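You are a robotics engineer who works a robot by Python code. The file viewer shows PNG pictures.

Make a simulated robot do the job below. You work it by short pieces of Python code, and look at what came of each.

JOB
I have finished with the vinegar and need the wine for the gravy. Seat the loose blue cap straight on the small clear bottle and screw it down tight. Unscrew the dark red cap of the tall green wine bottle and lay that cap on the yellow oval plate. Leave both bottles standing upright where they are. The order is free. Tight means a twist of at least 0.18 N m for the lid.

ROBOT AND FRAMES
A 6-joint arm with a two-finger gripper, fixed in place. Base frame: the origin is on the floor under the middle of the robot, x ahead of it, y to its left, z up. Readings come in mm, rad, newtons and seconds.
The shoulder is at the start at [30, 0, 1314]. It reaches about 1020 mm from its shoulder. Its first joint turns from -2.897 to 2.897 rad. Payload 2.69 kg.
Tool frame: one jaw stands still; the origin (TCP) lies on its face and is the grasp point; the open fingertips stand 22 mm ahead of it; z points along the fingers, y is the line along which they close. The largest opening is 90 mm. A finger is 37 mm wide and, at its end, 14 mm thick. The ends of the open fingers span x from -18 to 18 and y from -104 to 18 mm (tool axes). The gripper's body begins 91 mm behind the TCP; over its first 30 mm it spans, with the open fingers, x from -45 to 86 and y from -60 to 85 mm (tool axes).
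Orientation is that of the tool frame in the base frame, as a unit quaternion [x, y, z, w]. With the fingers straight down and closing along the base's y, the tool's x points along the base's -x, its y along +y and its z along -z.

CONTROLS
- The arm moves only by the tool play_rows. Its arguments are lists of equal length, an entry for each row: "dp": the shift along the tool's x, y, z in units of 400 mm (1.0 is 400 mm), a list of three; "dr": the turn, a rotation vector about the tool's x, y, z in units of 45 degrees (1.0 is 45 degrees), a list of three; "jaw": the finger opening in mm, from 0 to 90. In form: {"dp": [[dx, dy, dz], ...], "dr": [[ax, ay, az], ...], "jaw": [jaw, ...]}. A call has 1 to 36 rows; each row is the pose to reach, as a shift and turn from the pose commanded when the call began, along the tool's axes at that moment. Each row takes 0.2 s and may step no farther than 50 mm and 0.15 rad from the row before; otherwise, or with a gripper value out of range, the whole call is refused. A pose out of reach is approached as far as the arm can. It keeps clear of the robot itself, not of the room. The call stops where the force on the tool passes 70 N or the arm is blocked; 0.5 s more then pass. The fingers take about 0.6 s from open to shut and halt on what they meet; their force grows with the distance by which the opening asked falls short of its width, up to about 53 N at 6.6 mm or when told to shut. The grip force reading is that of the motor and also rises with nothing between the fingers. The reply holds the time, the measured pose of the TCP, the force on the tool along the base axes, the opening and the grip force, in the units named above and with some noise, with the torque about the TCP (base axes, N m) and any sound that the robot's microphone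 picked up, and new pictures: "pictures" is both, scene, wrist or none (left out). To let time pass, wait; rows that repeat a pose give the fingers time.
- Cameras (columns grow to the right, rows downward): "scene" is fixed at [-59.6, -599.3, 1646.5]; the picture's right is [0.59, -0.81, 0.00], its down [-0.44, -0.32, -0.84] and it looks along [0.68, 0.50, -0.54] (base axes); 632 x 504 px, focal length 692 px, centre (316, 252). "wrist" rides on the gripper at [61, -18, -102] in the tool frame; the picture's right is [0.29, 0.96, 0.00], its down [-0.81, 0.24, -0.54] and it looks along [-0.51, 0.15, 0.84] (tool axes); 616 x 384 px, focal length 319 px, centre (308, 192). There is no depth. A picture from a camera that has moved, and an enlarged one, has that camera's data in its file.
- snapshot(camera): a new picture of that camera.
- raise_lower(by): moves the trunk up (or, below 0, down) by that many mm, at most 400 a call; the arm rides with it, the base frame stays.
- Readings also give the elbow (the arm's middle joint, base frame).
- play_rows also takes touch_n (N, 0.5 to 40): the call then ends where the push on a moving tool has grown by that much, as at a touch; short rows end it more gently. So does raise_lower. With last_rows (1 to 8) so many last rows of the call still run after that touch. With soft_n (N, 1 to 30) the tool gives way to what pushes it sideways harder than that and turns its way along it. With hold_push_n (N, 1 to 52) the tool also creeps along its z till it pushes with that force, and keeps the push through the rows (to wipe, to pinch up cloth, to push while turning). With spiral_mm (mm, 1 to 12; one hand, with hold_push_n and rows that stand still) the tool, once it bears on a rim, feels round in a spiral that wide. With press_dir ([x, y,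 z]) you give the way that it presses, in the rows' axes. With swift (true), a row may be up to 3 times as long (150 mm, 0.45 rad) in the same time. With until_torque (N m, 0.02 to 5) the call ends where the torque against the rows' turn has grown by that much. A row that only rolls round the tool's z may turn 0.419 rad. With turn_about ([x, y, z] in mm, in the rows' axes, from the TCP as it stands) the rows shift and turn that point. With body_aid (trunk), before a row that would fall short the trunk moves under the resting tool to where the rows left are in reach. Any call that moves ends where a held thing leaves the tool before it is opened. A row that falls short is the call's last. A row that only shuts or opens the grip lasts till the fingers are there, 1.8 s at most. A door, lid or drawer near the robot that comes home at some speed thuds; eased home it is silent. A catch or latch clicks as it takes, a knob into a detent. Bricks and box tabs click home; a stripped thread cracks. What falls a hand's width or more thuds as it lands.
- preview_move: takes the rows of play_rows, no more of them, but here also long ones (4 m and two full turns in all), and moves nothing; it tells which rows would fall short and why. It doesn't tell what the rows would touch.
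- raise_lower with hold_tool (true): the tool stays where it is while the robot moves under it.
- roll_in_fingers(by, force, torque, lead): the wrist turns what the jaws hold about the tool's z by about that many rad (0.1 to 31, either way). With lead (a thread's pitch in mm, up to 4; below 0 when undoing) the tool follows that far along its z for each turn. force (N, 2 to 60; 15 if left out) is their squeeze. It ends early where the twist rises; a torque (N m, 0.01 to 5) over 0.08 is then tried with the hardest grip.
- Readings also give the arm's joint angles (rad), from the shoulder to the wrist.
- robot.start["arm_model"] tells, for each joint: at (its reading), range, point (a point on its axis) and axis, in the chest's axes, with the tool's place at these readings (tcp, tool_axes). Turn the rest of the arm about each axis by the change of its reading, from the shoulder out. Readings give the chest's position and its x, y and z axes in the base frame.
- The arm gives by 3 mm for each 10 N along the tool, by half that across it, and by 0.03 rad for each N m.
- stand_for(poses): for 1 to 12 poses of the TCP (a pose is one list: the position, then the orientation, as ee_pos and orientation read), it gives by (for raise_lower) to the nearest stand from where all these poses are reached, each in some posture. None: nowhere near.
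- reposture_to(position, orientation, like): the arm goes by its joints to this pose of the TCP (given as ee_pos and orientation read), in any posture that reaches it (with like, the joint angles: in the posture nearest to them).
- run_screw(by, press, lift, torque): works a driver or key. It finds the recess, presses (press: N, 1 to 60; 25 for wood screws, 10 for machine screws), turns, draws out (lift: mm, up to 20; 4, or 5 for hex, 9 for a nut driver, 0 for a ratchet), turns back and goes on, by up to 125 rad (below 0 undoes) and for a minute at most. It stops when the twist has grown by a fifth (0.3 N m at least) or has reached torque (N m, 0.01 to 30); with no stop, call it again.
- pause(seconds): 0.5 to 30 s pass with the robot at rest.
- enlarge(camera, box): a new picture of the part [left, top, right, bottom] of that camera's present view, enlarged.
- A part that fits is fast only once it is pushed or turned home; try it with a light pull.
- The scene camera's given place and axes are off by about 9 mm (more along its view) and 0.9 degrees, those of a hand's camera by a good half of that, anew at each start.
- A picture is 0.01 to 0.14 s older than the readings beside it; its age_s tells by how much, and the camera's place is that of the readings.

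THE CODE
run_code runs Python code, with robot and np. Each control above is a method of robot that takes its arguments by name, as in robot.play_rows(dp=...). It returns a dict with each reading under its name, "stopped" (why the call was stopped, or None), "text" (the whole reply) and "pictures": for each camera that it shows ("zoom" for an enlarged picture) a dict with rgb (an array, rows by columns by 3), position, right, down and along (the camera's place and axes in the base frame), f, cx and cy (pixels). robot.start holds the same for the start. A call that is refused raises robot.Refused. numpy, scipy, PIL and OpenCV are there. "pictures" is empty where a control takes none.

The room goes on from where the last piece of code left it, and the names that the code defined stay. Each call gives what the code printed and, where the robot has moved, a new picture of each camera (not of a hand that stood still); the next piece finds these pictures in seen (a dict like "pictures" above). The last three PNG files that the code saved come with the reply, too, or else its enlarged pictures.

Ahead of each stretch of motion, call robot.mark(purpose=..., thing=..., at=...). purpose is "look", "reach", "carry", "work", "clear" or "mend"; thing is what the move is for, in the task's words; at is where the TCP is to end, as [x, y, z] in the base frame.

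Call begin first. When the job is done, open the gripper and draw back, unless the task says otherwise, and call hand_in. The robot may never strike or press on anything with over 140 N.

Request:
begin()

```text
The code runs in /workdir/runs/start0.
t: 0.0
ee_pos: [303.1, -437.2, 1431.2]
orientation: [0.001, 1.0, 0.001, -0.001]
contact_force: [0.5, -0.2, -1.0]
moment: [-0.01, 0.02, -0.01]
width: 89.8
gripper_force: 0.1
joint angles: [1.012, 0.243, 0.0, 1.504, 0.0, 1.393, -1.012]
elbow: [104.2, -114.2, 1701.2]
trunk travel left (down, up): [-383.0, 157.0]
chest position: [2.5, -2.7, 1312.9]
chest axes: [[1.0, 0.0, -0.0016], [0.0, 1.0, 0.0019], [0.0016, -0.0019, 1.0]]
at 0 s; pictures: scene, wrist
```

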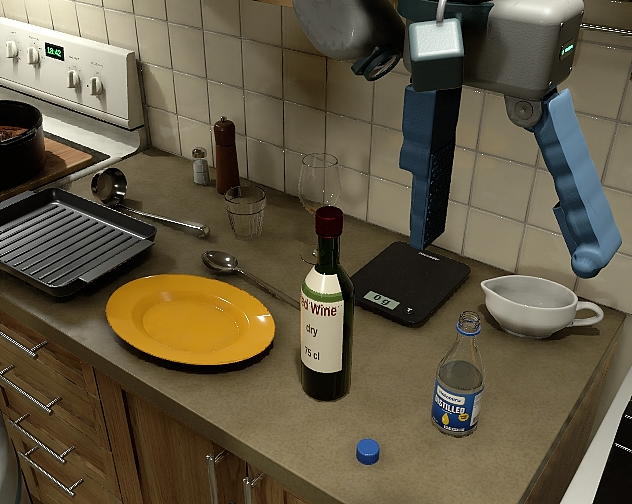

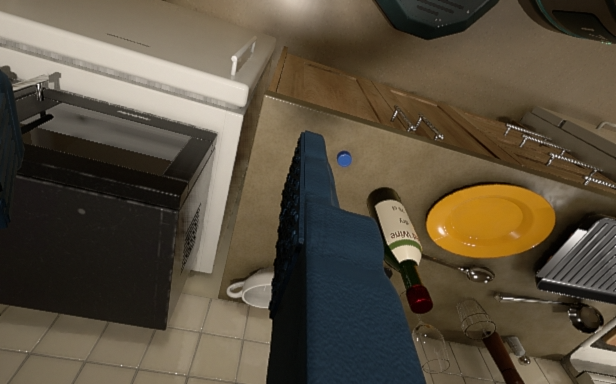

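```python
import json
s=robot.start
for k,v in s.items():
    if k!='pictures': print(k, v)
for c,p in s['pictures'].items():
    print(c,{k:v for k,v in p.items() if k!='rgb'})
z1=robot.enlarge(camera='scene',box=[330,290,530,480])
z2=robot.enlarge(camera='scene',box=[250,190,420,420])
z3=robot.enlarge(camera='wrist',box=[300,130,480,330])
```

```text
stopped None
text t: 0.0
ee_pos: [303.1, -437.2, 1431.2]
orientation: [0.001, 1.0, 0.001, -0.001]
contact_force: [0.5, -0.2, -1.0]
moment: [-0.01, 0.02, -0.01]
width: 89.8
gripper_force: 0.1
joint angles: [1.012, 0.243, 0.0, 1.504, 0.0, 1.393, -1.012]
elbow: [104.2, -114.2, 1701.2]
trunk travel left (down, up): [-383.0, 157.0]
chest position: [2.5, -2.7, 1312.9]
chest axes: [[1.0, 0.0, -0.0016], [0.0, 1.0, 0.0019], [0.0016, -0.0019, 1.0]]
t 0.0
ee_pos [303.1, -437.2, 1431.2]
orientation [0.001, 1.0, 0.001, -0.001]
contact_force [0.5, -0.2, -1.0]
moment [-0.01, 0.02, -0.01]
width 89.8
gripper_force 0.1
joint angles [1.012, 0.243, 0.0, 1.504, 0.0, 1.393, -1.012]
elbow [104.2, -114.2, 1701.2]
trunk travel left (down, up) [-383.0, 157.0]
chest position [2.5, -2.7, 1312.9]
chest axes [[1.0, 0.0, -0.0016], [0.0, 1.0, 0.0019], [0.0016, -0.0019, 1.0]]
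arm_model {'at': [1.01281, 0.24295, 0.0, 1.50447, 0.0, 1.39295, -1.01299], 'range': [[-2.86234, 2.86234], [-1.46608, 2.05949], [0.0, 0.0], [0.03491, 2.56563], [-2.86234, 2.86234], [-2.00713, 2.00713], [-3.00197, 3.00197]], 'point': [[28.2, 2.2, -172.4], [27.9, 2.5, 0.7], [43.3, -22.1, 118.9], [99.3, -112.1, 385.2], [165.4, -218.0, 403.4], [298.2, -430.7, 359.2], [298.4, -430.9, 289.2]], 'axis': [[0.0016, -0.0019, -1.0], [0.8483, 0.5295, 0.0003], [0.0, 0.0, 0.0], [0.8483, 0.5295, 0.0003], [0.5215, -0.8354, -0.1734], [0.8483, 0.5295, 0.0002], [0.0021, -0.0029, -1.0]], 'slides': [False, False, False, False, False, False, False], 'tcp': [298.7, -431.4, 121.2], 'tool_axes': [[-1.0, -0.0002, -0.0021], [-0.0002, 1.0, -0.0029], [0.0021, -0.0029, -1.0]]}
scene {'position': array([ -59.6, -599.3, 1646.5]), 'right': array([ 0.5903, -0.8072,  0.    ]), 'down': array([-0.437 , -0.3196, -0.8408]), 'along': array([ 0.6786,  0.4963, -0.5414]), 'f': 692.4, 'cx': 316.0, 'cy': 252.0, 'age_s': 0.056}
wrist {'position': array([ 242.2, -455. , 1534.2]), 'right': array([-0.2893,  0.9573,  0.0026]), 'down': array([0.8078, 0.2426, 0.5372]), 'along': array([ 0.5135,  0.1575, -0.8435]), 'f': 319.0, 'cx': 308.0, 'cy': 192.0, 'age_s': 0.055}
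at 0 s; pictures: 002_zoom.png, 003_zoom.png, 004_zoom.png
```

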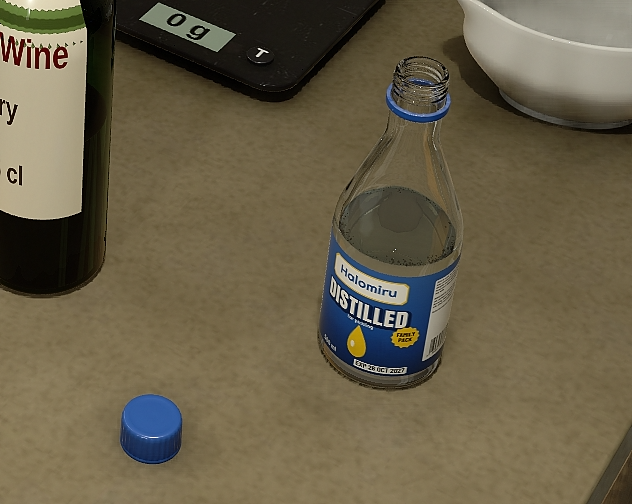

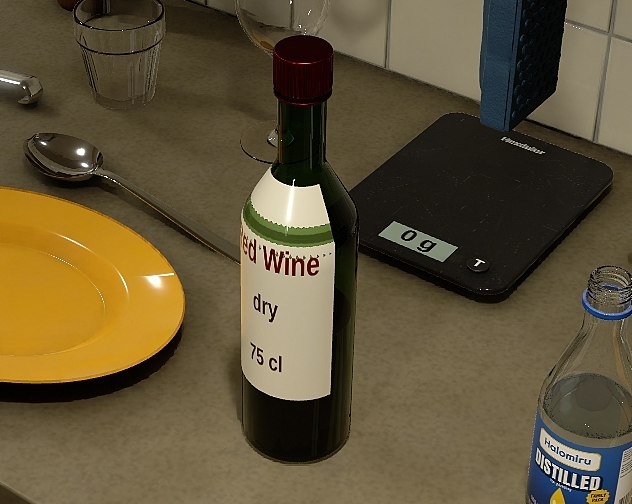

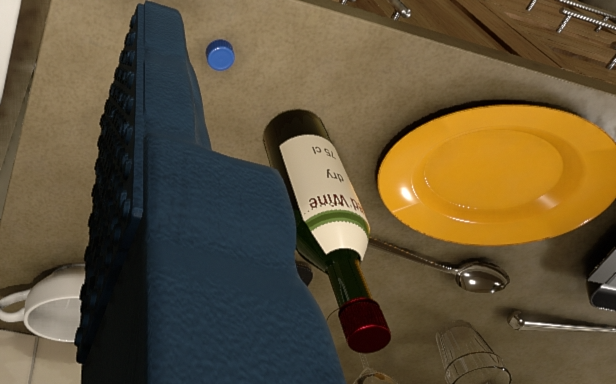

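```python
from scipy.spatial.transform import Rotation as Rot
from PIL import Image, ImageDraw
def ray(p,u,v):
    d=np.array(p['along'])+np.array(p['right'])*(u-p['cx'])/p['f']+np.array(p['down'])*(v-p['cy'])/p['f']
    return np.array(p['position'],float),d/np.linalg.norm(d)
def proj(p,X):
    d=np.array(X,float)-p['position']
    z=d@p['along']
    return np.stack([p['cx']+p['f']*(d@p['right'])/z,p['cy']+p['f']*(d@p['down'])/z],-1)
def tri(*rs):
    A=np.zeros((3,3));b=np.zeros(3)
    for o,d in rs:
        M=np.eye(3)-np.outer(d,d);A+=M;b+=M@o
    X=np.linalg.solve(A,b)
    return X,[np.linalg.norm(np.cross(X-o,d)) for o,d in rs]
def onz(p,u,v,z):
    o,d=ray(p,u,v);return o+d*(z-o[2])/d[2]
S0=s['pictures']['scene'];W0=s['pictures']['wrist']
Z1=z1['pictures']['zoom'];Z2=z2['pictures']['zoom'];Z3=z3['pictures']['zoom']
for Z in (Z1,Z2,Z3): print({k:v for k,v in Z.items() if k!='rgb'},Z['rgb'].shape)
print('blue top',tri(ray(Z1,152,416),ray(Z3,220.5,57)))
print('red top',tri(ray(Z2,303,49),ray(Z3,370,338)))
print('plate',tri(ray(S0,190,320),ray(W0,490,220)))
print('spoon',tri(ray(Z2,62,155),ray(Z3,483,276)))
a=robot.enlarge(camera='scene',box=[330,420,410,484])
b=robot.enlarge(camera='scene',box=[425,295,515,367])
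c=robot.enlarge(camera='wrist',box=[310,135,380,180])
```

```text
{'position': array([ -59.6, -599.3, 1646.5]), 'right': array([ 0.5903, -0.8072,  0.    ]), 'down': array([-0.437 , -0.3196, -0.8408]), 'along': array([ 0.6786,  0.4963, -0.5414]), 'f': 1836.6, 'cx': 13.6, 'cy': -100.8, 'age_s': 0.056} (504, 632, 3)
{'position': array([ -59.6, -599.3, 1646.5]), 'right': array([ 0.5903, -0.8072,  0.    ]), 'down': array([-0.437 , -0.3196, -0.8408]), 'along': array([ 0.6786,  0.4963, -0.5414]), 'f': 1517.2, 'cx': 274.4, 'cy': 135.9, 'age_s': 0.056} (504, 632, 3)
{'position': array([ 242.2, -455. , 1534.2]), 'right': array([-0.2893,  0.9573,  0.0026]), 'down': array([0.8078, 0.2426, 0.5372]), 'along': array([ 0.5135,  0.1575, -0.8435]), 'f': 612.5, 'cx': 150.6, 'cy': 119.0, 'age_s': 0.055} (384, 616, 3)
blue top (array([ 519.33047415, -276.24382322,  901.14839634]), [np.float64(8.922221764115797), np.float64(8.922221764115632)])
red top (array([ 650.83858376, -107.19170676, 1154.87266211]), [np.float64(4.234783219510977), np.float64(4.234783219511044)])
plate (array([588.00829077, 146.96040994, 879.91229786]), [np.float64(3.911196473664801), np.float64(3.9111964736645533)])
spoon (array([794.26794396, 272.63787317, 846.14321037]), [np.float64(3.886534098411193), np.float64(3.886534098411003)])
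at 0 s; pictures: 005_zoom.png, 006_zoom.png, 007_zoom.png
```

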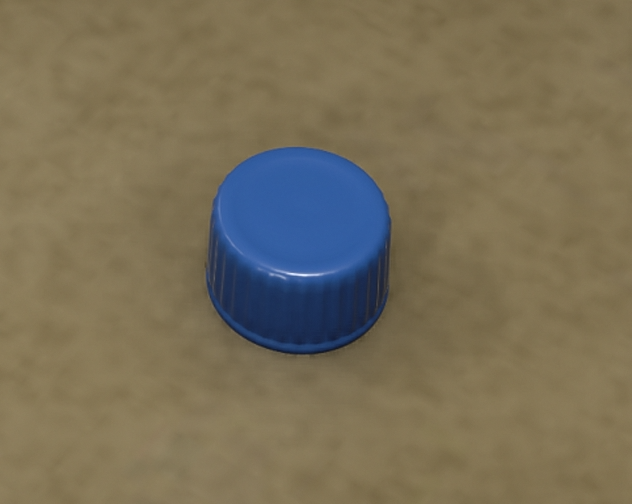

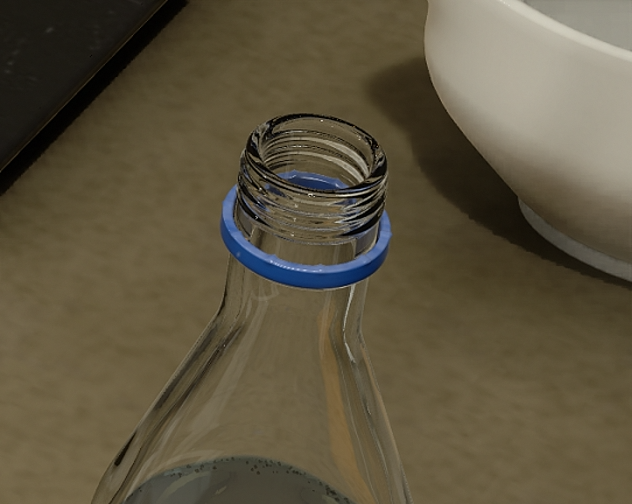

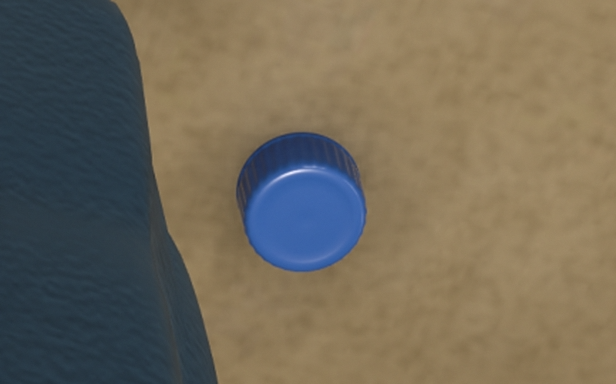

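```python
ZA=a['pictures']['zoom'];ZB=b['pictures']['zoom'];ZC=c['pictures']['zoom']
for zc in (860,880,900,920):
    print(zc,'edge',onz(S0,0,298,zc).round(),onz(S0,330,495,zc).round(),'wall',onz(S0,150,149,zc).round(),onz(S0,626,314,zc).round(),'vin',onz(S0,455,418,zc).round(),'wine',onz(S0,326,382,zc).round(),'cap',onz(S0,368,456,zc).round(),onz(W0,344.5,156,zc).round())
    print('   W edge',onz(W0,266,96,zc).round(),onz(W0,600,187,zc).round())
d=robot.enlarge(camera='scene',box=[380,0,632,290])
e=robot.enlarge(camera='scene',box=[180,0,420,120])
f=robot.enlarge(camera='scene',box=[540,0,632,70])
```

```text
860 edge [441. 511. 860.] [ 445. -253.  860.] wall [1078.  794.  860.] [1093. -464.  860.] vin [ 673. -327.  860.] wine [ 621. -122.  860.] cap [ 533. -259.  860.] [ 533. -276.  860.]
   W edge [ 449. -483.  860.] [430. 362. 860.]
880 edge [428. 483. 880.] [ 433. -262.  880.] wall [1049.  758.  880.] [1064. -467.  880.] vin [ 655. -334.  880.] wine [ 604. -134.  880.] cap [ 518. -268.  880.] [ 524. -282.  880.]
   W edge [ 443. -482.  880.] [424. 338. 880.]
900 edge [416. 455. 900.] [ 420. -271.  900.] wall [1020.  723.  900.] [1034. -471.  900.] vin [ 636. -340.  900.] wine [ 586. -146.  900.] cap [ 502. -276.  900.] [ 515. -287.  900.]
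   W edge [ 437. -481.  900.] [418. 314. 900.]
920 edge [403. 427. 920.] [ 407. -280.  920.] wall [991. 687. 920.] [1005. -474.  920.] vin [ 617. -347.  920.] wine [ 569. -158.  920.] cap [ 487. -285.  920.] [ 507. -292.  920.]
   W edge [ 431. -480.  920.] [413. 290. 920.]
at 0 s; pictures: 008_zoom.png, 009_zoom.png, 010_zoom.png
```

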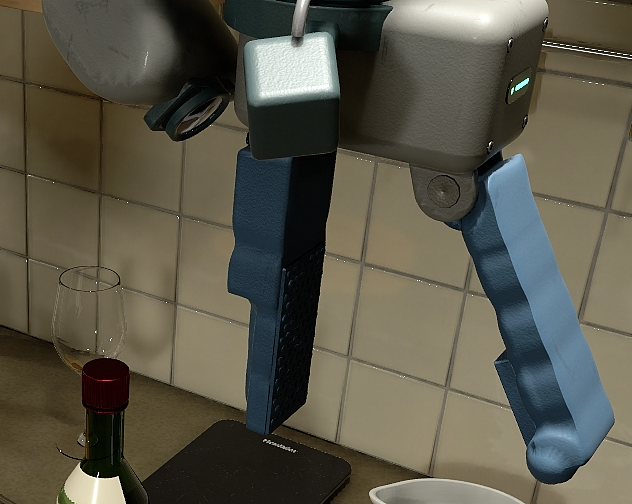

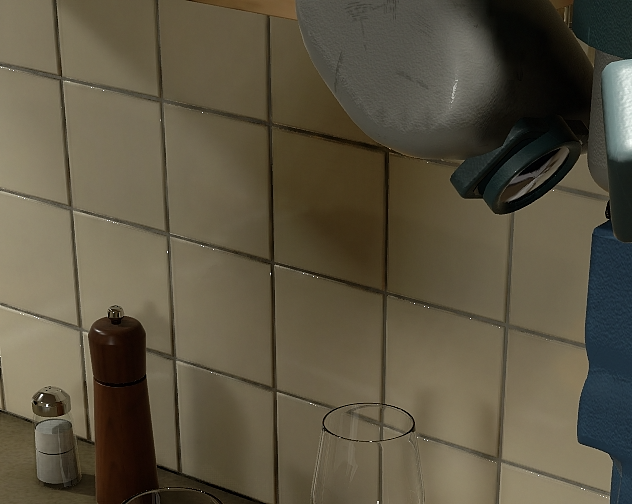

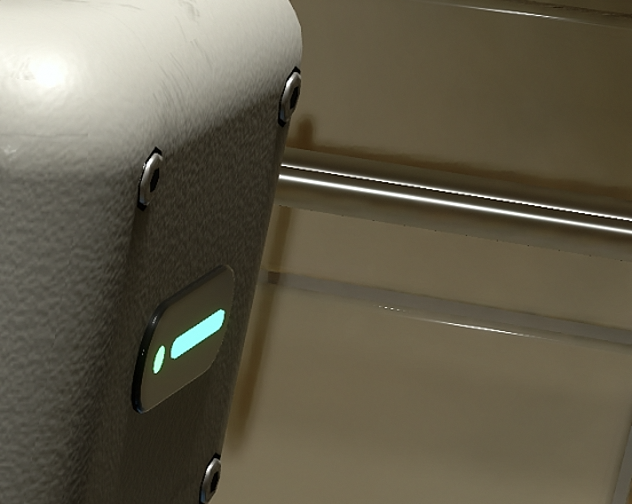

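```python
R0=np.diag([-1.,1,-1])
def Ryaw(deg): return Rot.from_euler('z',deg,degrees=True).as_matrix()@R0
def pose(r): return np.array(r['ee_pos'],float),Rot.from_quat(r['orientation']).as_matrix()
def yaw_of(R): return np.degrees(np.arctan2(-R[0,1],R[1,1]))
last=s
LOG=[]
def show(r):
    p,R=pose(r)
    print('t',r['t'],'stop',r['stopped'],'pos',r['ee_pos'],'yaw %.1f'%yaw_of(R),'zaxis',R[:,2].round(4),'F',r['contact_force'],'M',r['moment'],'w',r['width'],'gf',r['gripper_force'],'q',r['joint angles'])
def rows_path(p0,Ra,pts,Rb,j0,j1,step=35,astep=0.11,nmin=2):
    # smooth path through pts (last is the goal), eased; orientation slerp
    P=np.array([p0]+[np.array(q,float) for q in pts])
    if len(P)>2:
        from scipy.interpolate import PchipInterpolator
        dd=np.r_[0,np.cumsum(np.linalg.norm(np.diff(P,axis=0),axis=1))]
        Q=PchipInterpolator(dd,P)(np.linspace(0,dd[-1],400))
    else: Q=np.linspace(P[0],P[1],400)
    L=np.r_[0,np.cumsum(np.linalg.norm(np.diff(Q,axis=0),axis=1))]
    rv=Rot.from_matrix(Ra.T@Rb).as_rotvec()
    n=int(max(nmin,np.ceil(L[-1]/step),np.ceil(np.linalg.norm(rv)/astep)))
    while True:
        t=np.arange(1,n+1)/n
        a=0.25
        u=np.where(t<a,t*t/(2*a*(1-a)),np.where(t>1-a,1-(1-t)**2/(2*a*(1-a)),(t-a/2)/(1-a)))
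        du=np.diff(np.r_[0,u]).max()
        if du*L[-1]<49 and du*np.linalg.norm(rv)<0.147: break
        n+=1
    X=np.stack([np.interp(u*L[-1],L,Q[:,k]) for k in range(3)],1) if L[-1]>1e-6 else np.tile(p0,(n,1))
    dp=((X-p0)@Ra/400).tolist()
    dr=(np.outer(u,rv)/(np.pi/4)).tolist()
    jaw=(j0+(j1-j0)*u).tolist()
    return dict(dp=dp,dr=dr,jaw=jaw)
JAW=90
def go(pts,Rb,jaw=None,step=35,astep=0.11,nmin=2,preview=False,**kw):
    global last,JAW
    p0,Ra=pose(last)
    if np.ndim(pts)==1: pts=[pts]
    j1=JAW if jaw is None else jaw
    rows=rows_path(p0,Ra,pts,Rb,JAW,j1,step,astep,nmin)
    if preview:
        print(len(rows['jaw']),robot.preview_move(**rows)['text']);return
    r=robot.play_rows(**rows,**kw)
    last=r;JAW=j1;LOG.append(r);show(r)
    return r
p0,Ra=pose(s)
CAMp=Ra.T@(W0['position']-p0);CAMR=Ra.T@np.stack([W0['right'],W0['down'],W0['along']],1)
print(CAMp,CAMR)
def wcam(p,R):
    M=R@CAMR
    return dict(position=np.array(p)+R@CAMp,right=M[:,0],down=M[:,1],along=M[:,2],f=319.,cx=308.,cy=192.)
for t in (0.3,0.4,0.5,0.6,0.7):
    p=p0+(np.array([505,-278,1080])-p0)*t
    w=wcam(p,Ryaw(100*t))
    print(t,p.round(),proj(w,[[655,-334,1055],[655,-334,880],[520,-275,900],[604,-134,1180],[588,147,880]]).round().tolist())
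print(robot.stand_for(poses=[list(p)+list(Rot.from_matrix(Ryaw(y)).as_quat()) for p,y in [([505,-278,900],100),([655,-334,1055],130),([610,-130,1180],-150),([610,-130,1230],130),([590,147,905],90)]])['text'])
go([505,-278,905],Ryaw(100),preview=True)
```

```text
[  61.07039749  -17.71605685 -102.91354566] [[ 2.91216728e-01 -8.06236584e-01 -5.14871944e-01]
 [ 9.56722189e-01  2.45289563e-01  1.56842086e-01]
 [-1.05461084e-04 -5.38326147e-01  8.42785970e-01]]
0.3 [ 364. -389. 1326.] [[191.0, 228.0], [218.0, 172.0], [288.0, 153.0], [307.0, 351.0], [389.0, 280.0]]
0.4 [ 384. -374. 1291.] [[150.0, 210.0], [191.0, 152.0], [271.0, 144.0], [263.0, 364.0], [355.0, 292.0]]
0.5 [ 404. -358. 1256.] [[108.0, 184.0], [167.0, 127.0], [259.0, 132.0], [216.0, 378.0], [320.0, 301.0]]
0.6 [ 424. -342. 1220.] [[64.0, 148.0], [146.0, 94.0], [250.0, 118.0], [164.0, 394.0], [285.0, 307.0]]
0.7 [ 444. -326. 1185.] [[18.0, 97.0], [130.0, 55.0], [248.0, 103.0], [103.0, 416.0], [248.0, 311.0]]
by: 0.0
17 every row is in reach
at 0 s; pictures: scene, wrist
```

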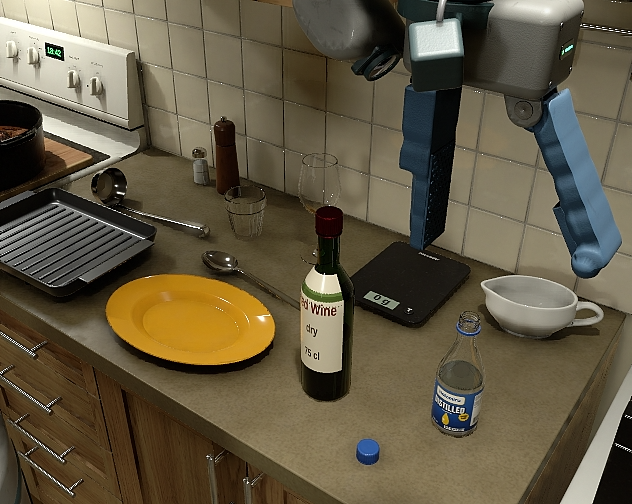

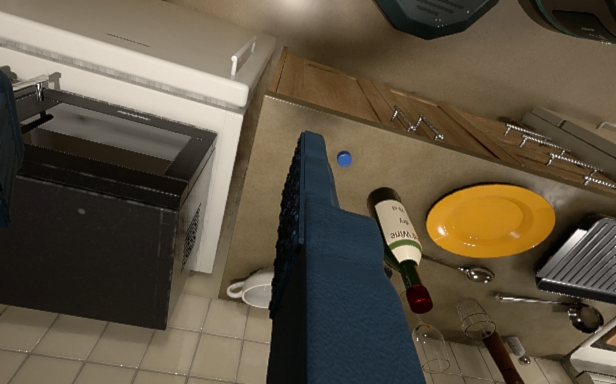

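```python
robot.mark(purpose='reach',thing='loose blue cap',at=[505,-278,905])
r1=go([404,-358,1265],Ryaw(46),pictures='both')
W1=r1['pictures']['wrist'];S1=r1['pictures']['scene']
```

```text
t 2.9 stop None pos [403.1, -357.9, 1268.6] yaw 45.9 zaxis [-0.0011 -0.0026 -1.    ] F [-0.8, -0.2, -0.5] M [0.05, 0.0, -0.01] w 89.8 gf 0.1 q [0.766, 0.354, 0.0, 1.798, -0.002, 0.984, -1.564]
at 3 s; pictures: scene, wrist
```

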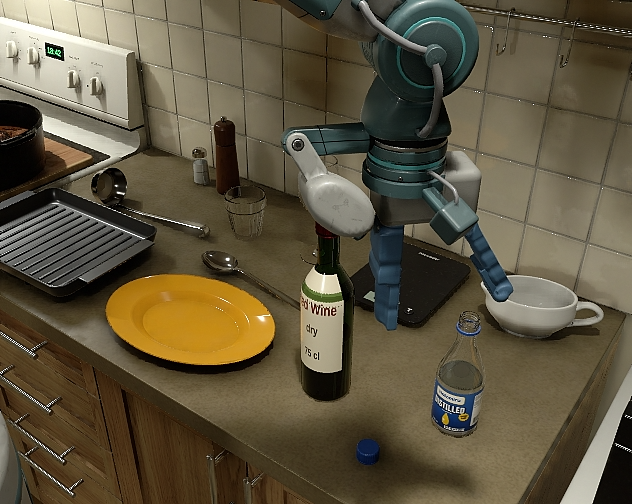

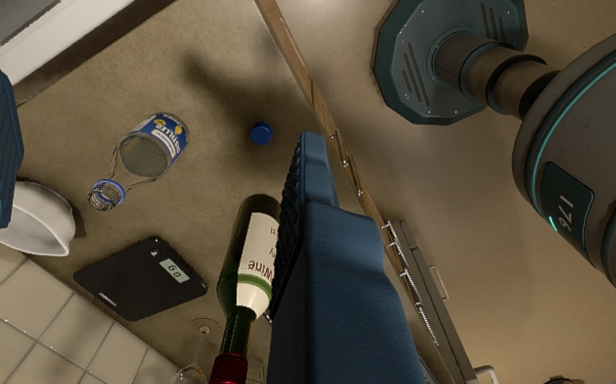

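```python
def zoom(cam,box): return robot.enlarge(camera=cam,box=[int(x) for x in box])['pictures']['zoom']
W1v=zoom('wrist',[55,160,158,224])
W1c=zoom('wrist',[210,100,313,164])
W1s=zoom('wrist',[60,220,260,345])
```

```text
at 3 s; pictures: 016_zoom.png, 017_zoom.png, 018_zoom.png
```

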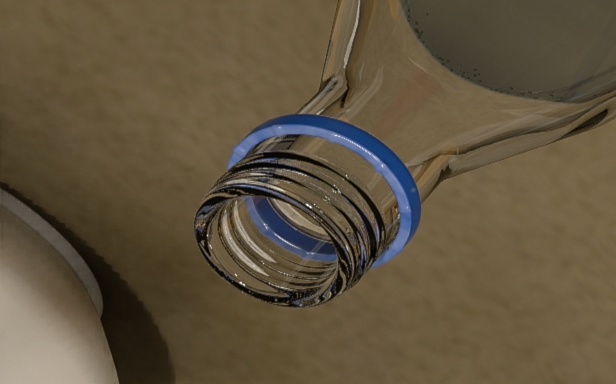

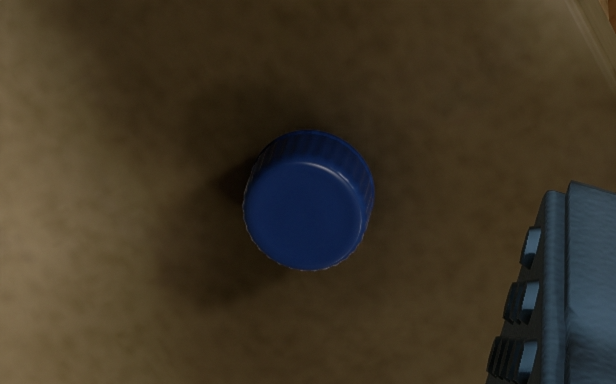

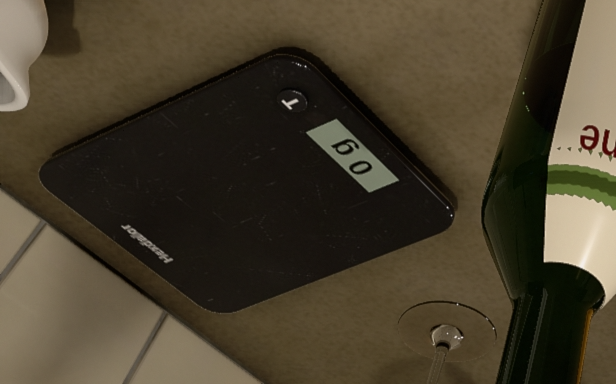

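```python
print('blue',tri(ray(ZA,301,211),ray(ZC,305,219),ray(W1c,303,214)))
print('blue WW',tri(ray(ZC,305,219),ray(W1c,303,214)))
print('blue SW1',tri(ray(ZA,301,211),ray(W1c,303,214)))
print('vin mouth',tri(ray(ZB,316,155),ray(W1v,271,246)))
print('T',tri(ray(Z1,260,55),ray(W1s,292,102)))
print('glass',tri(ray(Z2,272,142),ray(W1s,447,333)))
for nm,u,v in [('tipfix',388,326),('elbow',295,142)]:
    print(nm)
p,R=pose(r1)
for q in ([0,7,22],[18,0,22],[18,14,22],[61,-18,-102],[0,150,-170],[0,85,-100]):
    print(q,proj(S1,p+R@np.array(q)).round())
print(proj(W1,[p+R@np.array(q) for q in ([18,0,22],[18,14,22],[-18,0,22],[0,0,0],[0,-15,0])]).round(1))
S1g=zoom('scene',[270,110,530,340])
S1t=zoom('scene',[200,0,420,110])
```

```text
blue (array([ 532.19257596, -270.93667771,  883.56162868]), [np.float64(11.005940277867811), np.float64(7.11719820817999), np.float64(4.161464074252331)])
blue WW (array([ 535.48768741, -275.13458638,  879.94906015]), [np.float64(1.9107173359398937), np.float64(1.9107173359399674)])
blue SW1 (array([ 534.48715361, -265.40293703,  878.23266461]), [np.float64(7.429354531148617), np.float64(7.429354531148642)])
vin mouth (array([ 657.03061157, -341.11922632, 1078.30333015]), [np.float64(10.536918034539665), np.float64(10.536918034539744)])
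T (array([1010.68600119,  -70.59174202,  737.0622166 ]), [np.float64(6.650622959557492), np.float64(6.650622959557532)])
glass (array([1079.40316407,  237.28730254,  737.66329332]), [np.float64(7.7997020255297995), np.float64(7.799702025530098)])
tipfix
elbow
[0, 7, 22] [392. 313.]
[18, 0, 22] [405. 324.]
[18, 14, 22] [390. 326.]
[61, -18, -102] [453. 230.]
[0, 150, -170] [224. 132.]
[0, 85, -100] [309. 206.]
[[323.4 126.6]
 [355.6 135.9]
 [299.2 197.5]
 [310.8 191.4]
 [272.  181.5]]
at 3 s; pictures: 019_zoom.png, 020_zoom.png
```

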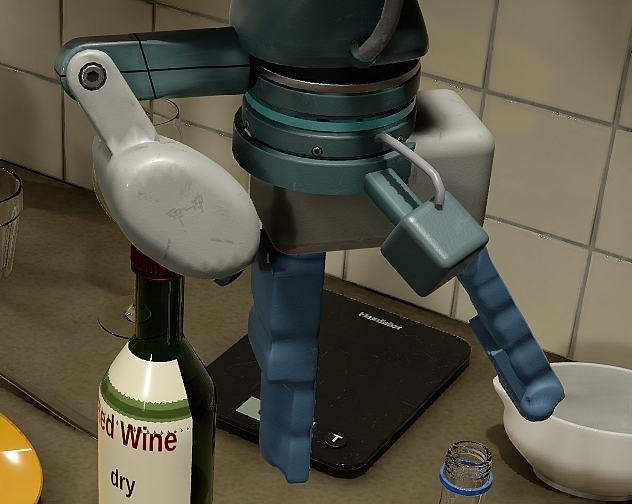

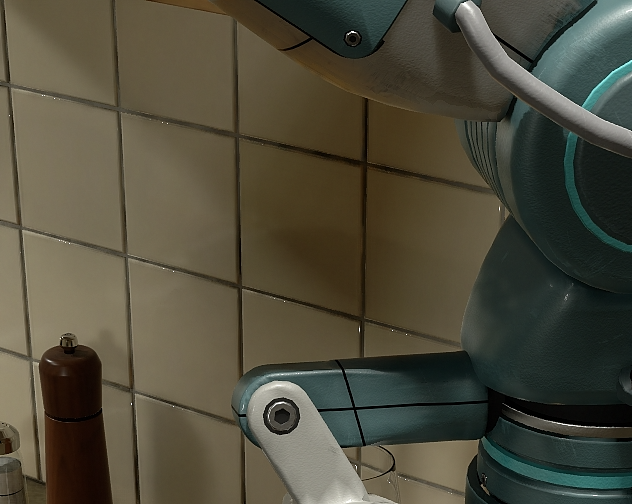

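```python
robot.mark(purpose='reach',thing='loose blue cap',at=[518,-278,885])
W1r=zoom('wrist',[180,320,283,384])
W1q=[zoom('wrist',[x,y,x+308,y+192]) for x in (0,308) for y in (0,192)]
r2=go([508,-280,1010],Ryaw(100),jaw=56,pictures='both')
W2=r2['pictures']['wrist'];S2=r2['pictures']['scene']
W2q=[zoom('wrist',[x,y,x+308,y+192]) for x in (0,308) for y in (0,192)]
uv=proj(W2,[535,-275,880]);print(uv)
Image.fromarray(W2q[0]['rgb']).save('w2a.png')
```

```text
t 5.3 stop None pos [507.3, -277.0, 1007.3] yaw 100.3 zaxis [ 0.0013  0.0015 -1.    ] F [-0.8, 0.5, -0.5] M [-0.02, -0.02, 0.0] w 57.5 gf 0.1 q [0.527, 0.84, 0.0, 1.787, 0.0, 0.511, -2.276]
[271.18691413  77.53335064]
at 5 s; pictures: scene, wrist, w2a.png
```

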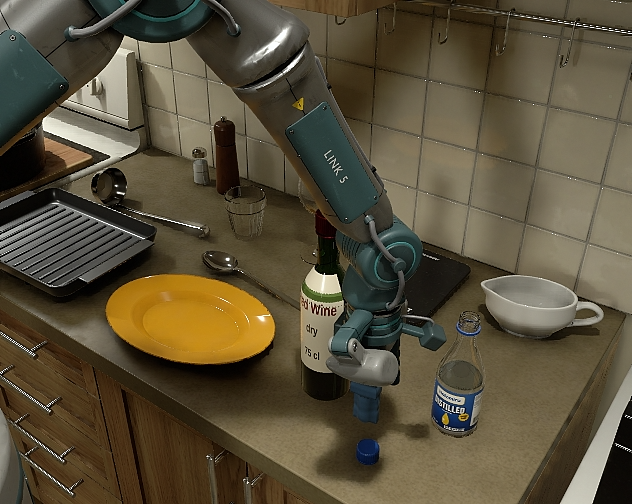

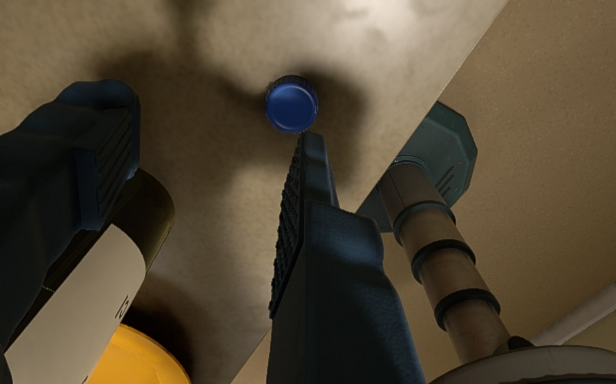

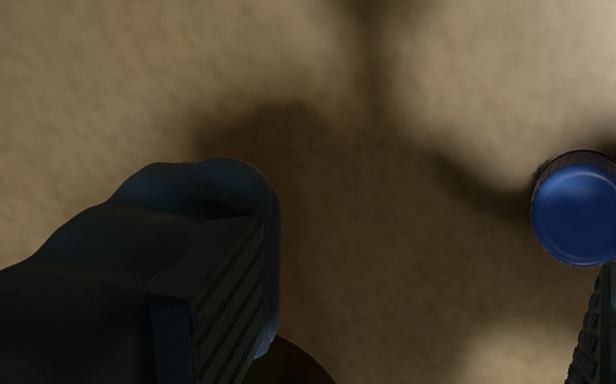

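```python
W2c=zoom('wrist',[232,66,360,146])
W2f=zoom('wrist',[200,110,440,260])
S2c=zoom('scene',[320,380,430,468])
```

```text
at 5 s; pictures: 032_zoom.png, 033_zoom.png, 034_zoom.png
```

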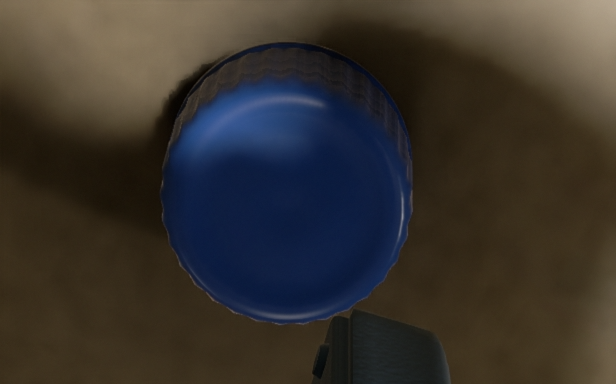

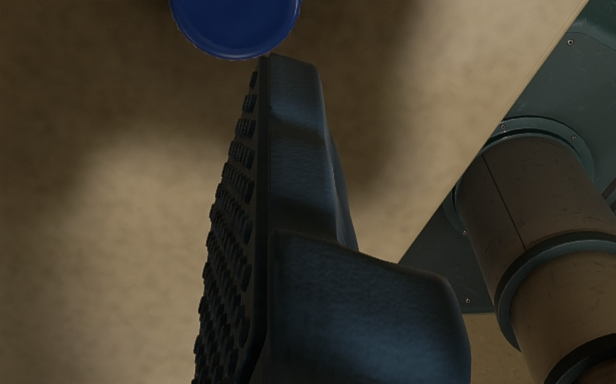

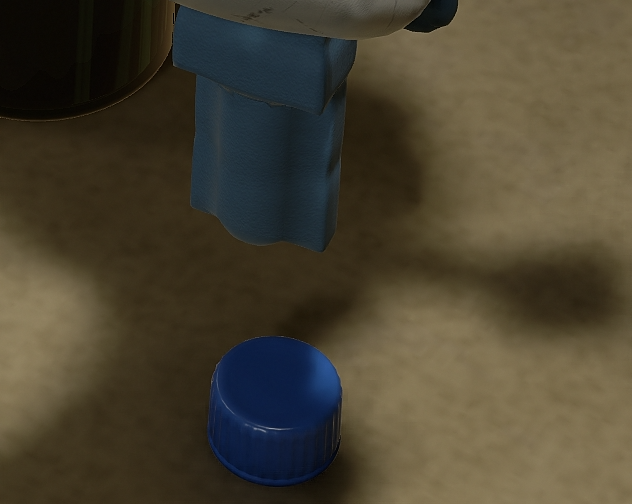

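```python
from scipy.optimize import least_squares
ZD=d['pictures']['zoom']
# tool pose from the wrist picture's camera data (more digits than the quaternion)
for r in (s,r1,r2):
    p,R=pose(r);w=r['pictures']['wrist']
    print((R.T@(w['position']-p)).round(2),(R.T@np.stack([w['right'],w['down'],w['along']],1)).round(4).tolist())
CAMp=np.mean([pose(r)[1].T@(r['pictures']['wrist']['position']-pose(r)[0]) for r in (s,r1,r2)],0)
CAMR=Rot.from_matrix([pose(r)[1].T@np.stack([r['pictures']['wrist'][k] for k in ('right','down','along')],1) for r in (s,r1,r2)]).mean().as_matrix()
def axes(p): return Rot.from_matrix(np.stack([p['right'],p['down'],p['along']],1)).as_matrix()
def toolpose(w):
    R=axes(w)@CAMR.T
    return w['position']-R@CAMp,R
def isscene(p): return abs(p['position'][2]-1646.5)<0.2 and abs(p['position'][0]+59.6)<0.2
def corr(p,cal):
    q=dict(p);M=axes(p)
    if isscene(p):
        q['position']=p['position']+M@cal[6:9];M=M@Rot.from_rotvec(cal[9:12]).as_matrix()
    else:
        q['position']=p['position']+M@CAMR.T@cal[0:3];M=M@Rot.from_rotvec(cal[3:6]).as_matrix()
    q['right'],q['down'],q['along']=M.T
    return q
OBS={'blue':[(ZA,301,211),(ZC,305,219),(W1c,303,214),(W2c,286,204)],
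 'red':[(Z2,303,49),(Z3,370,338)],
 'vin':[(ZB,316,155),(W1v,271,246)],
 'T':[(Z1,260,55),(W1s,292,102)],
 'd1':[(Z1,159,3),(W1s,371,200)],'d2':[(Z1,139,19),(W1s,399,180)],'d3':[(Z1,216,51),(W1s,336,119)],'d4':[(Z1,236,34),(W1s,306,133)],
 'spoon':[(Z2,62,155),(Z3,483,276)]}
TOBS={'o':([18,14,22],[(W2c,W2,437,333),(S2c,W2,325,251),(S1g,W1,290,482),(ZD,W0,247,431)]),
      'i':([18,4,22],[(W2c,W2,353,310),(S1g,W1,308,481),(ZD,W0,268,437)]),
      'o2':([-18,14,22],[(S2c,W2,191,206)])}
def ba(extra=None,verbose=True):
    names=list(OBS);tn=list(TOBS)
    x0=np.r_[np.zeros(12),np.concatenate([tri(*[ray(*o) for o in OBS[n]])[0] for n in names]),np.concatenate([TOBS[n][0] for n in tn])]
    def res(x):
        cal=x[:12];out=[cal/np.array([4,4,4,.006,.006,.006,6,6,10,.011,.011,.011])]
        for i,n in enumerate(names):
            X=x[12+3*i:15+3*i]
            for p,u,v in OBS[n]:
                out.append((proj(corr(p,cal),X)-[u,v])/p['f']/(0.001 if isscene(p) else 0.002))
        k=12+3*len(names)
        for i,n in enumerate(tn):
            X=x[k+3*i:k+3+3*i];out.append((X-TOBS[n][0])/np.array([1.5,2,1.5]))
            for p,w,u,v in TOBS[n][1]:
                tp,tR=toolpose(w)
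                out.append((proj(corr(p,cal),tp+tR@X)-[u,v])/p['f']/(0.0015 if isscene(p) else 0.003))
        return np.concatenate(out)
    sol=least_squares(res,x0,x_scale='jac')
    sd=np.sqrt(np.diag(np.linalg.inv(sol.jac.T@sol.jac)))
    x=sol.x
    print('cost',sol.cost,len(sol.fun),'max',np.abs(sol.fun).max());print('cal',x[:12].round(4),sd[:12].round(4))
    P={}
    for i,n in enumerate(names+tn):
        P[n]=x[12+3*i:15+3*i];print(n,P[n].round(1),sd[12+3*i:15+3*i].round(1))
    return x[:12],P
np.set_printoptions(suppress=True,linewidth=160)
CAL,PT=ba()
for p,wd in ((ZA,181),(ZC,127),(W1c,129),(W2c,250)):
    q=corr(p,CAL);print('diam',wd/p['f']*((PT['blue']-[0,0,5]-q['position'])@q['along']))
```

```text
[  61.07  -17.72 -102.91] [[0.2912, -0.8062, -0.5149], [0.9567, 0.2453, 0.1568], [-0.0001, -0.5383, 0.8428]]
[  61.25  -19.38 -101.72] [[0.2875, -0.8087, -0.5132], [0.9578, 0.2433, 0.1532], [0.001, -0.5356, 0.8445]]
[  60.19  -18.37 -104.15] [[0.2861, -0.8094, -0.5129], [0.9582, 0.2399, 0.1561], [-0.0033, -0.5361, 0.8441]]
cost 19.003600407106852 77 max 2.2776438689590024
cal [ 0.9444  9.1106  3.3414  0.0034  0.006   0.0013 -3.2256 -1.9328 -4.9431  0.0055  0.0092 -0.005 ] [1.2426 1.2035 2.3724 0.0028 0.0026 0.0043 2.5378 2.1739 5.3703 0.0034 0.0036 0.006 ]
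blue [ 508.3 -280.3  925.4] [0.9 0.9 2.1]
red [ 571.9 -163.9 1220.8] [8.7 6.7 7. ]
vin [ 633.6 -346.5 1098.8] [6.3 2.1 5.7]
T [ 797.4 -179.   933.1] [15.4  8.3 14.6]
d1 [806.4 -95.4 935.3] [15.4 10.4 14.4]
d2 [783.4 -96.3 933. ] [13.   9.1 12.7]
d3 [ 782.8 -155.7  933.9] [13.9  8.3 13.5]
d4 [ 803.6 -157.5  936.5] [16.6  9.4 15.5]
spoon [705.7 172.5 945.7] [13.6 15.2 14.5]
o [16.4 11.8 21.8] [0.8 0.9 1.1]
i [16.2  4.  21.8] [0.9 1.  1.1]
o2 [-16.5  13.   22. ] [1.1 1.6 1.4]
diam 31.239541193135086
diam 31.674039150181986
diam 32.02713193885093
diam 30.948150855637614
at 5 s; pictures: none, as the robot has not moved
```

```python
for w in [W0,Z3,ZC,W1,W1v,W1c,W1s,W2,W2c,W2f]+W2q:
    tp,tR=toolpose(w);print(w['position'],tp.round(1),tR[:,2].round(4),round(yaw_of(tR),2))
sn=robot.snapshot(camera='wrist');print(sn['text'])
def circ(c,r,n=90):
    t=np.linspace(0,2*np.pi,n);return np.array(c)+np.stack([r*np.cos(t),r*np.sin(t),0*t],1)
def overlay(p,curves,name,cal=None,gain=1.0,scale=2):
    q=corr(p,CAL if cal is None else cal)
    im=Image.fromarray((255*(p['rgb']/255.)**(1/gain)).astype('uint8'));im=im.resize((im.width*scale,im.height*scale),Image.BICUBIC);D=ImageDraw.Draw(im)
    cols=['red','yellow','lime','cyan','magenta','white']
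    for i,cv in enumerate(curves):
        uv=proj(q,cv)*scale
        for u,v in uv: D.ellipse([u-1,v-1,u+1,v+1],fill=cols[i%6])
    im.save(name)
B=PT['blue']
overlay(ZA,[circ(B,14),circ(B-[0,0,2],15.5),circ(B-[0,0,20],15.8)],'o1.png')
overlay(W2c,[circ(B,14),circ(B-[0,0,2],15.5),circ(B-[0,0,20],15.8)],'o2.png',gain=1.4)
```

```text
[ 242.2 -455.  1534.2] [ 303.  -436.3 1431.3] [ 0.0001  0.0019 -1.    ] 0.06
[ 242.2 -455.  1534.2] [ 303.  -436.3 1431.3] [ 0.0001  0.0019 -1.    ] 0.06
[ 242.2 -455.  1534.2] [ 303.  -436.3 1431.3] [ 0.0001  0.0019 -1.    ] 0.06
[ 374.5 -415.1 1370.5] [ 403.6 -359.  1267.3] [-0.     -0.0046 -1.    ] 45.86
[ 374.5 -415.1 1370.5] [ 403.6 -359.  1267.3] [-0.     -0.0046 -1.    ] 45.86
[ 374.5 -415.1 1370.5] [ 403.6 -359.  1267.3] [-0.     -0.0046 -1.    ] 45.86
[ 374.5 -415.1 1370.5] [ 403.6 -359.  1267.3] [-0.     -0.0046 -1.    ] 45.86
[ 536.  -333.1 1111.4] [ 507.  -276.5 1008.5] [-0.0007 -0.0002 -1.    ] 100.17
[ 536.  -333.1 1111.4] [ 507.  -276.5 1008.5] [-0.0007 -0.0002 -1.    ] 100.17
[ 536.  -333.1 1111.4] [ 507.  -276.5 1008.5] [-0.0007 -0.0002 -1.    ] 100.17
[ 536.  -333.1 1111.4] [ 507.  -276.5 1008.5] [-0.0007 -0.0002 -1.    ] 100.17
[ 536.  -333.1 1111.4] [ 507.  -276.5 1008.5] [-0.0007 -0.0002 -1.    ] 100.17
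[ 536.  -333.1 1111.4] [ 507.  -276.5 1008.5] [-0.0007 -0.0002 -1.    ] 100.17
[ 536.  -333.1 1111.4] [ 507.  -276.5 1008.5] [-0.0007 -0.0002 -1.    ] 100.17
taken
at 5 s; pictures: o1.png, o2.png
```

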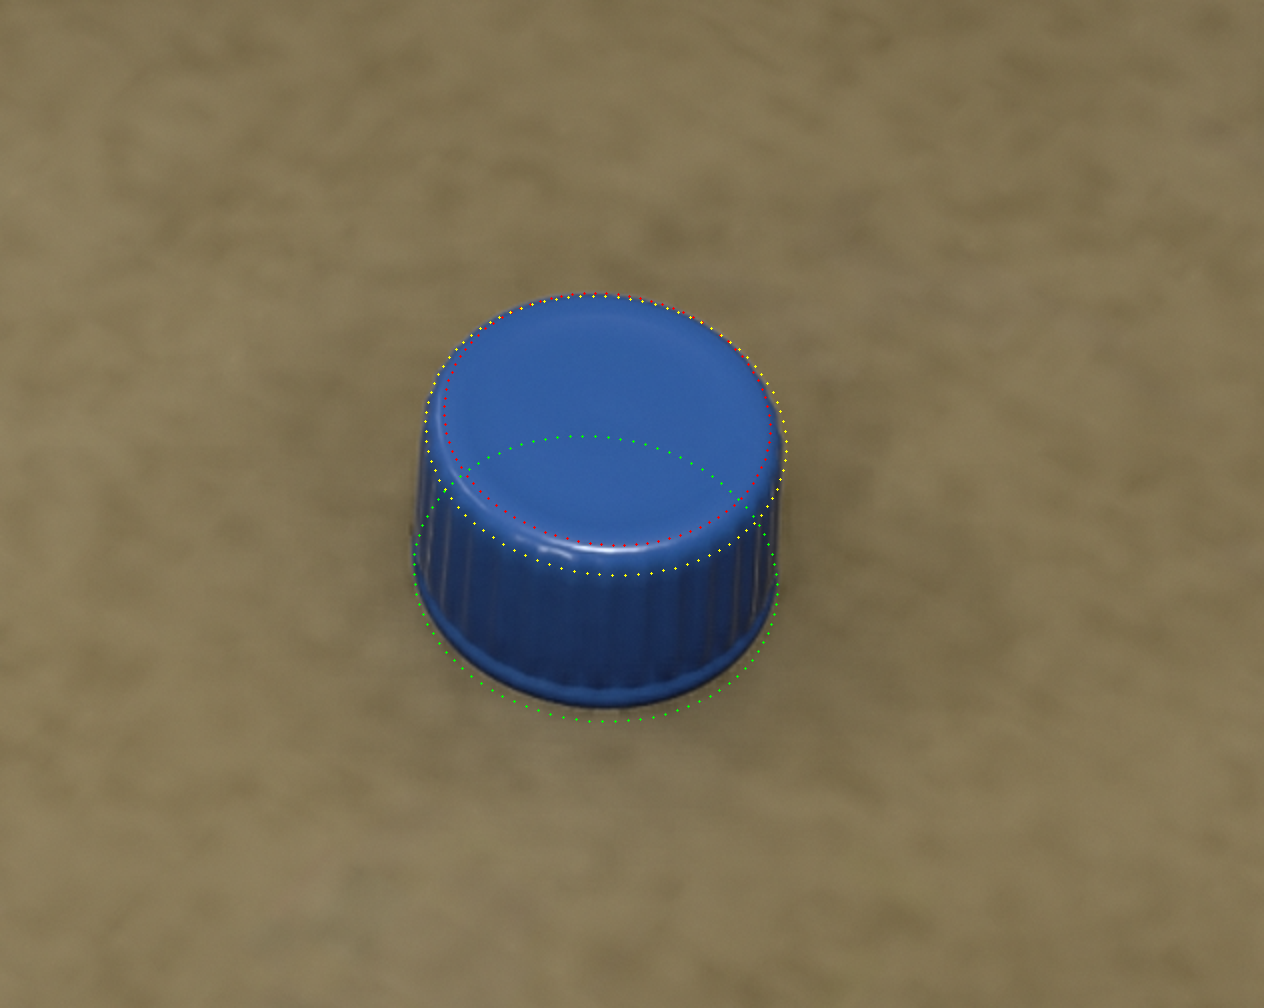

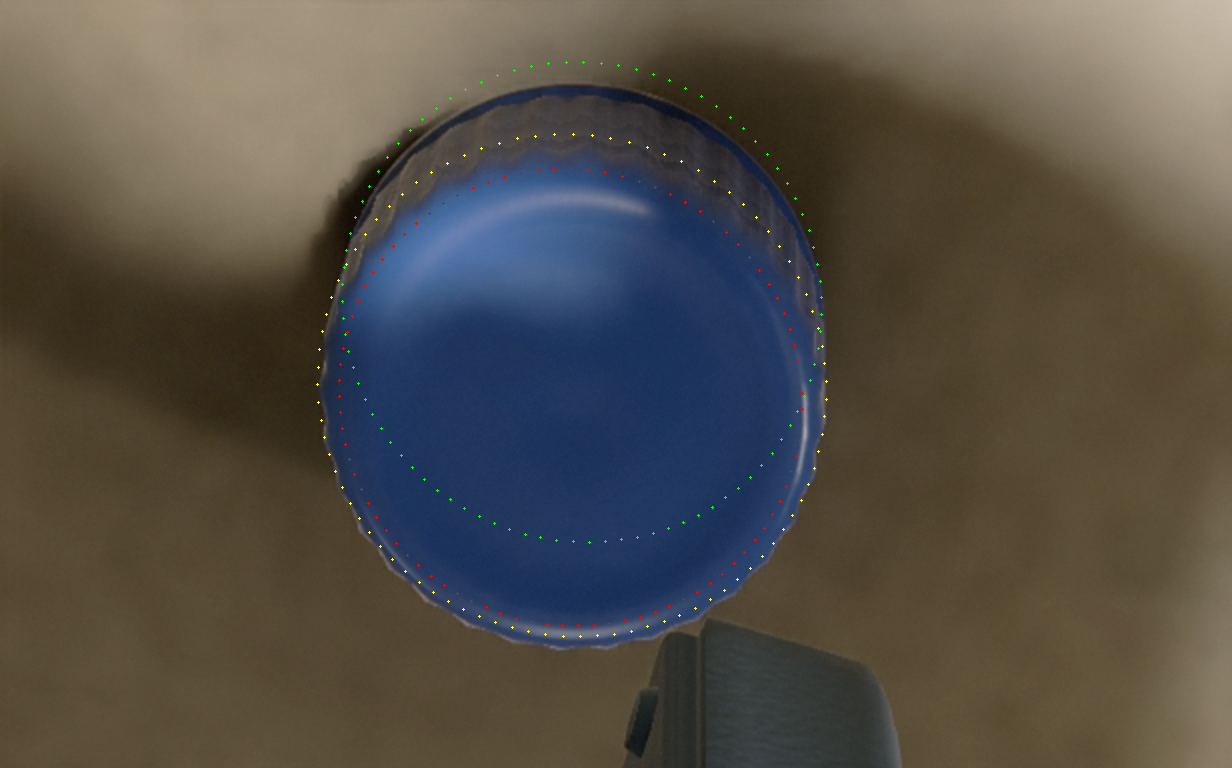

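```python
OBS['blue'][3]=(W2c,286,210);OBS['blue'][0]=(ZA,299,211)
CAL,PT=ba()
def intool(p,w,u,v,axis,val):
    o,dd=ray(corr(p,CAL),u,v);tp,tR=toolpose(w);o=tR.T@(o-tp);dd=tR.T@dd
    return o+dd*(val-o[axis])/dd[axis]
for nm,u,v,x in [('pivot',443,190,18),('pivot',443,190,12),('ball bottom',558,484,10),('ball c',556,455,12),('ball c',556,455,18),('back corner',614,420,-18),('pad top',497,360,10),('pad bottom',520,440,10),('fix tip',268,437,16.5),('fix far',308,400,-16.5)]:
    print(nm,intool(ZD,W0,u,v,0,x).round(1))
for nm,u,v,x in [('tip',225,158,17),('in',280,200,17),('padtip',265,215,12),('padtop',190,302,12),('padtipfar',265,345,-12)]:
    print(nm,intool(W2q[0],W2,u,v,0,x).round(1))
W2m=zoom('wrist',[0,60,280,240])
overlay(W2m,[],'o1.png',gain=2.0)
```

```text
cost 19.7001383960351 77 max 2.302319468695517
cal [ 1.0504  9.2093  3.32    0.0032  0.0066  0.0009 -3.2637 -1.7757 -5.2923  0.0057  0.0088 -0.0057] [1.243  1.2035 2.371  0.0028 0.0026 0.0043 2.539  2.1768 5.3722 0.0034 0.0036 0.006 ]
blue [ 507.9 -279.9  925.8] [0.9 0.9 2.1]
red [ 571.7 -163.5 1220.9] [8.7 6.7 7. ]
vin [ 632.7 -346.5 1099.5] [6.3 2.1 5.7]
T [ 795.2 -179.7  935. ] [15.3  8.2 14.5]
d1 [804.7 -95.9 936.7] [15.3 10.3 14.3]
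d2 [781.9 -96.7 934.2] [12.9  9.1 12.6]
d3 [ 781.  -156.3  935.5] [13.8  8.2 13.4]
d4 [ 801.4 -158.2  938.4] [16.5  9.4 15.4]
spoon [705.4 173.1 945.8] [13.6 15.2 14.5]
o [16.5 11.9 21.8] [0.8 1.  1.1]
i [16.3  4.2 21.8] [0.9 1.  1.1]
o2 [-16.6  13.   22. ] [1.1 1.6 1.4]
pivot [ 18.  -46.5 -87.4]
pivot [ 12.  -44.6 -85.1]
ball bottom [ 10.  -99.4   4.3]
ball c [ 12.  -96.9  -7.2]
ball c [ 18.  -98.  -10.8]
back corner [ -18.  -106.4   -9.3]
pad top [ 10.  -71.4 -33. ]
pad bottom [ 10.  -84.4  -7.2]
fix tip [16.5  3.1 21.8]
fix far [-16.5   3.2  21.3]
tip [ 17.  -66.6  16.8]
in [ 17.  -52.5   5.4]
padtip [ 12.  -56.4   9.1]
padtop [ 12.  -51.7 -23.1]
padtipfar [-12.  -54.6   5.5]
at 5 s; pictures: o1.png
```

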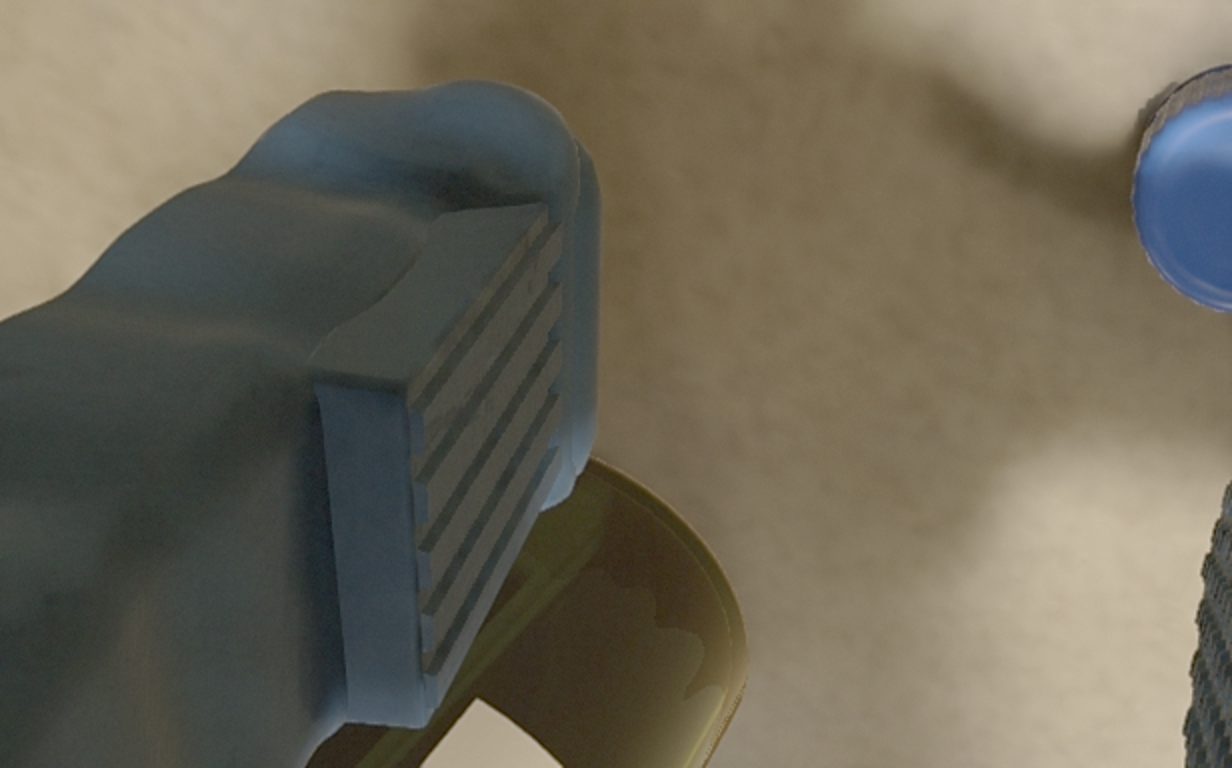

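```python
Rg=Ryaw(100);B=PT['blue']
tg=B+Rg[:,1]*18.5;tg[2]=956
robot.mark(purpose='reach',thing='loose blue cap',at=[float(tg[0]),float(tg[1]),931])
print(tg)
r3=go(tg,Rg,jaw=48,step=15,pictures='both')
W3=r3['pictures']['wrist']
uv=proj(corr(W3,CAL),B);print(uv,toolpose(W3)[0])
W3c=zoom('wrist',[uv[0]-96,uv[1]-65,uv[0]+96,uv[1]+55])
S3c=zoom('scene',[315,395,425,483])
overlay(W3c,[circ(B,14),circ(B-[0,0,2],15.5),circ(B-[0,0,18.5],15.8)],'o1.png',gain=1.5)
overlay(S3c,[circ(B,14),circ(B-[0,0,18.5],15.8)],'o2.png',gain=1.3)
```

```text
[ 489.66011328 -283.13606879  956.        ]
t 6.6 stop None pos [489.7, -283.6, 958.2] yaw 100.3 zaxis [-0.0018  0.0041 -1.    ] F [0.9, -0.1, 0.2] M [0.04, -0.01, -0.03] w 49.1 gf 0.1 q [0.553, 0.93, 0.0, 1.798, 0.002, 0.414, -2.304]
[243.81920344 142.68057443] [ 489.25460029 -284.0789791   957.75017202]
at 7 s; pictures: scene, wrist, o1.png, o2.png
```

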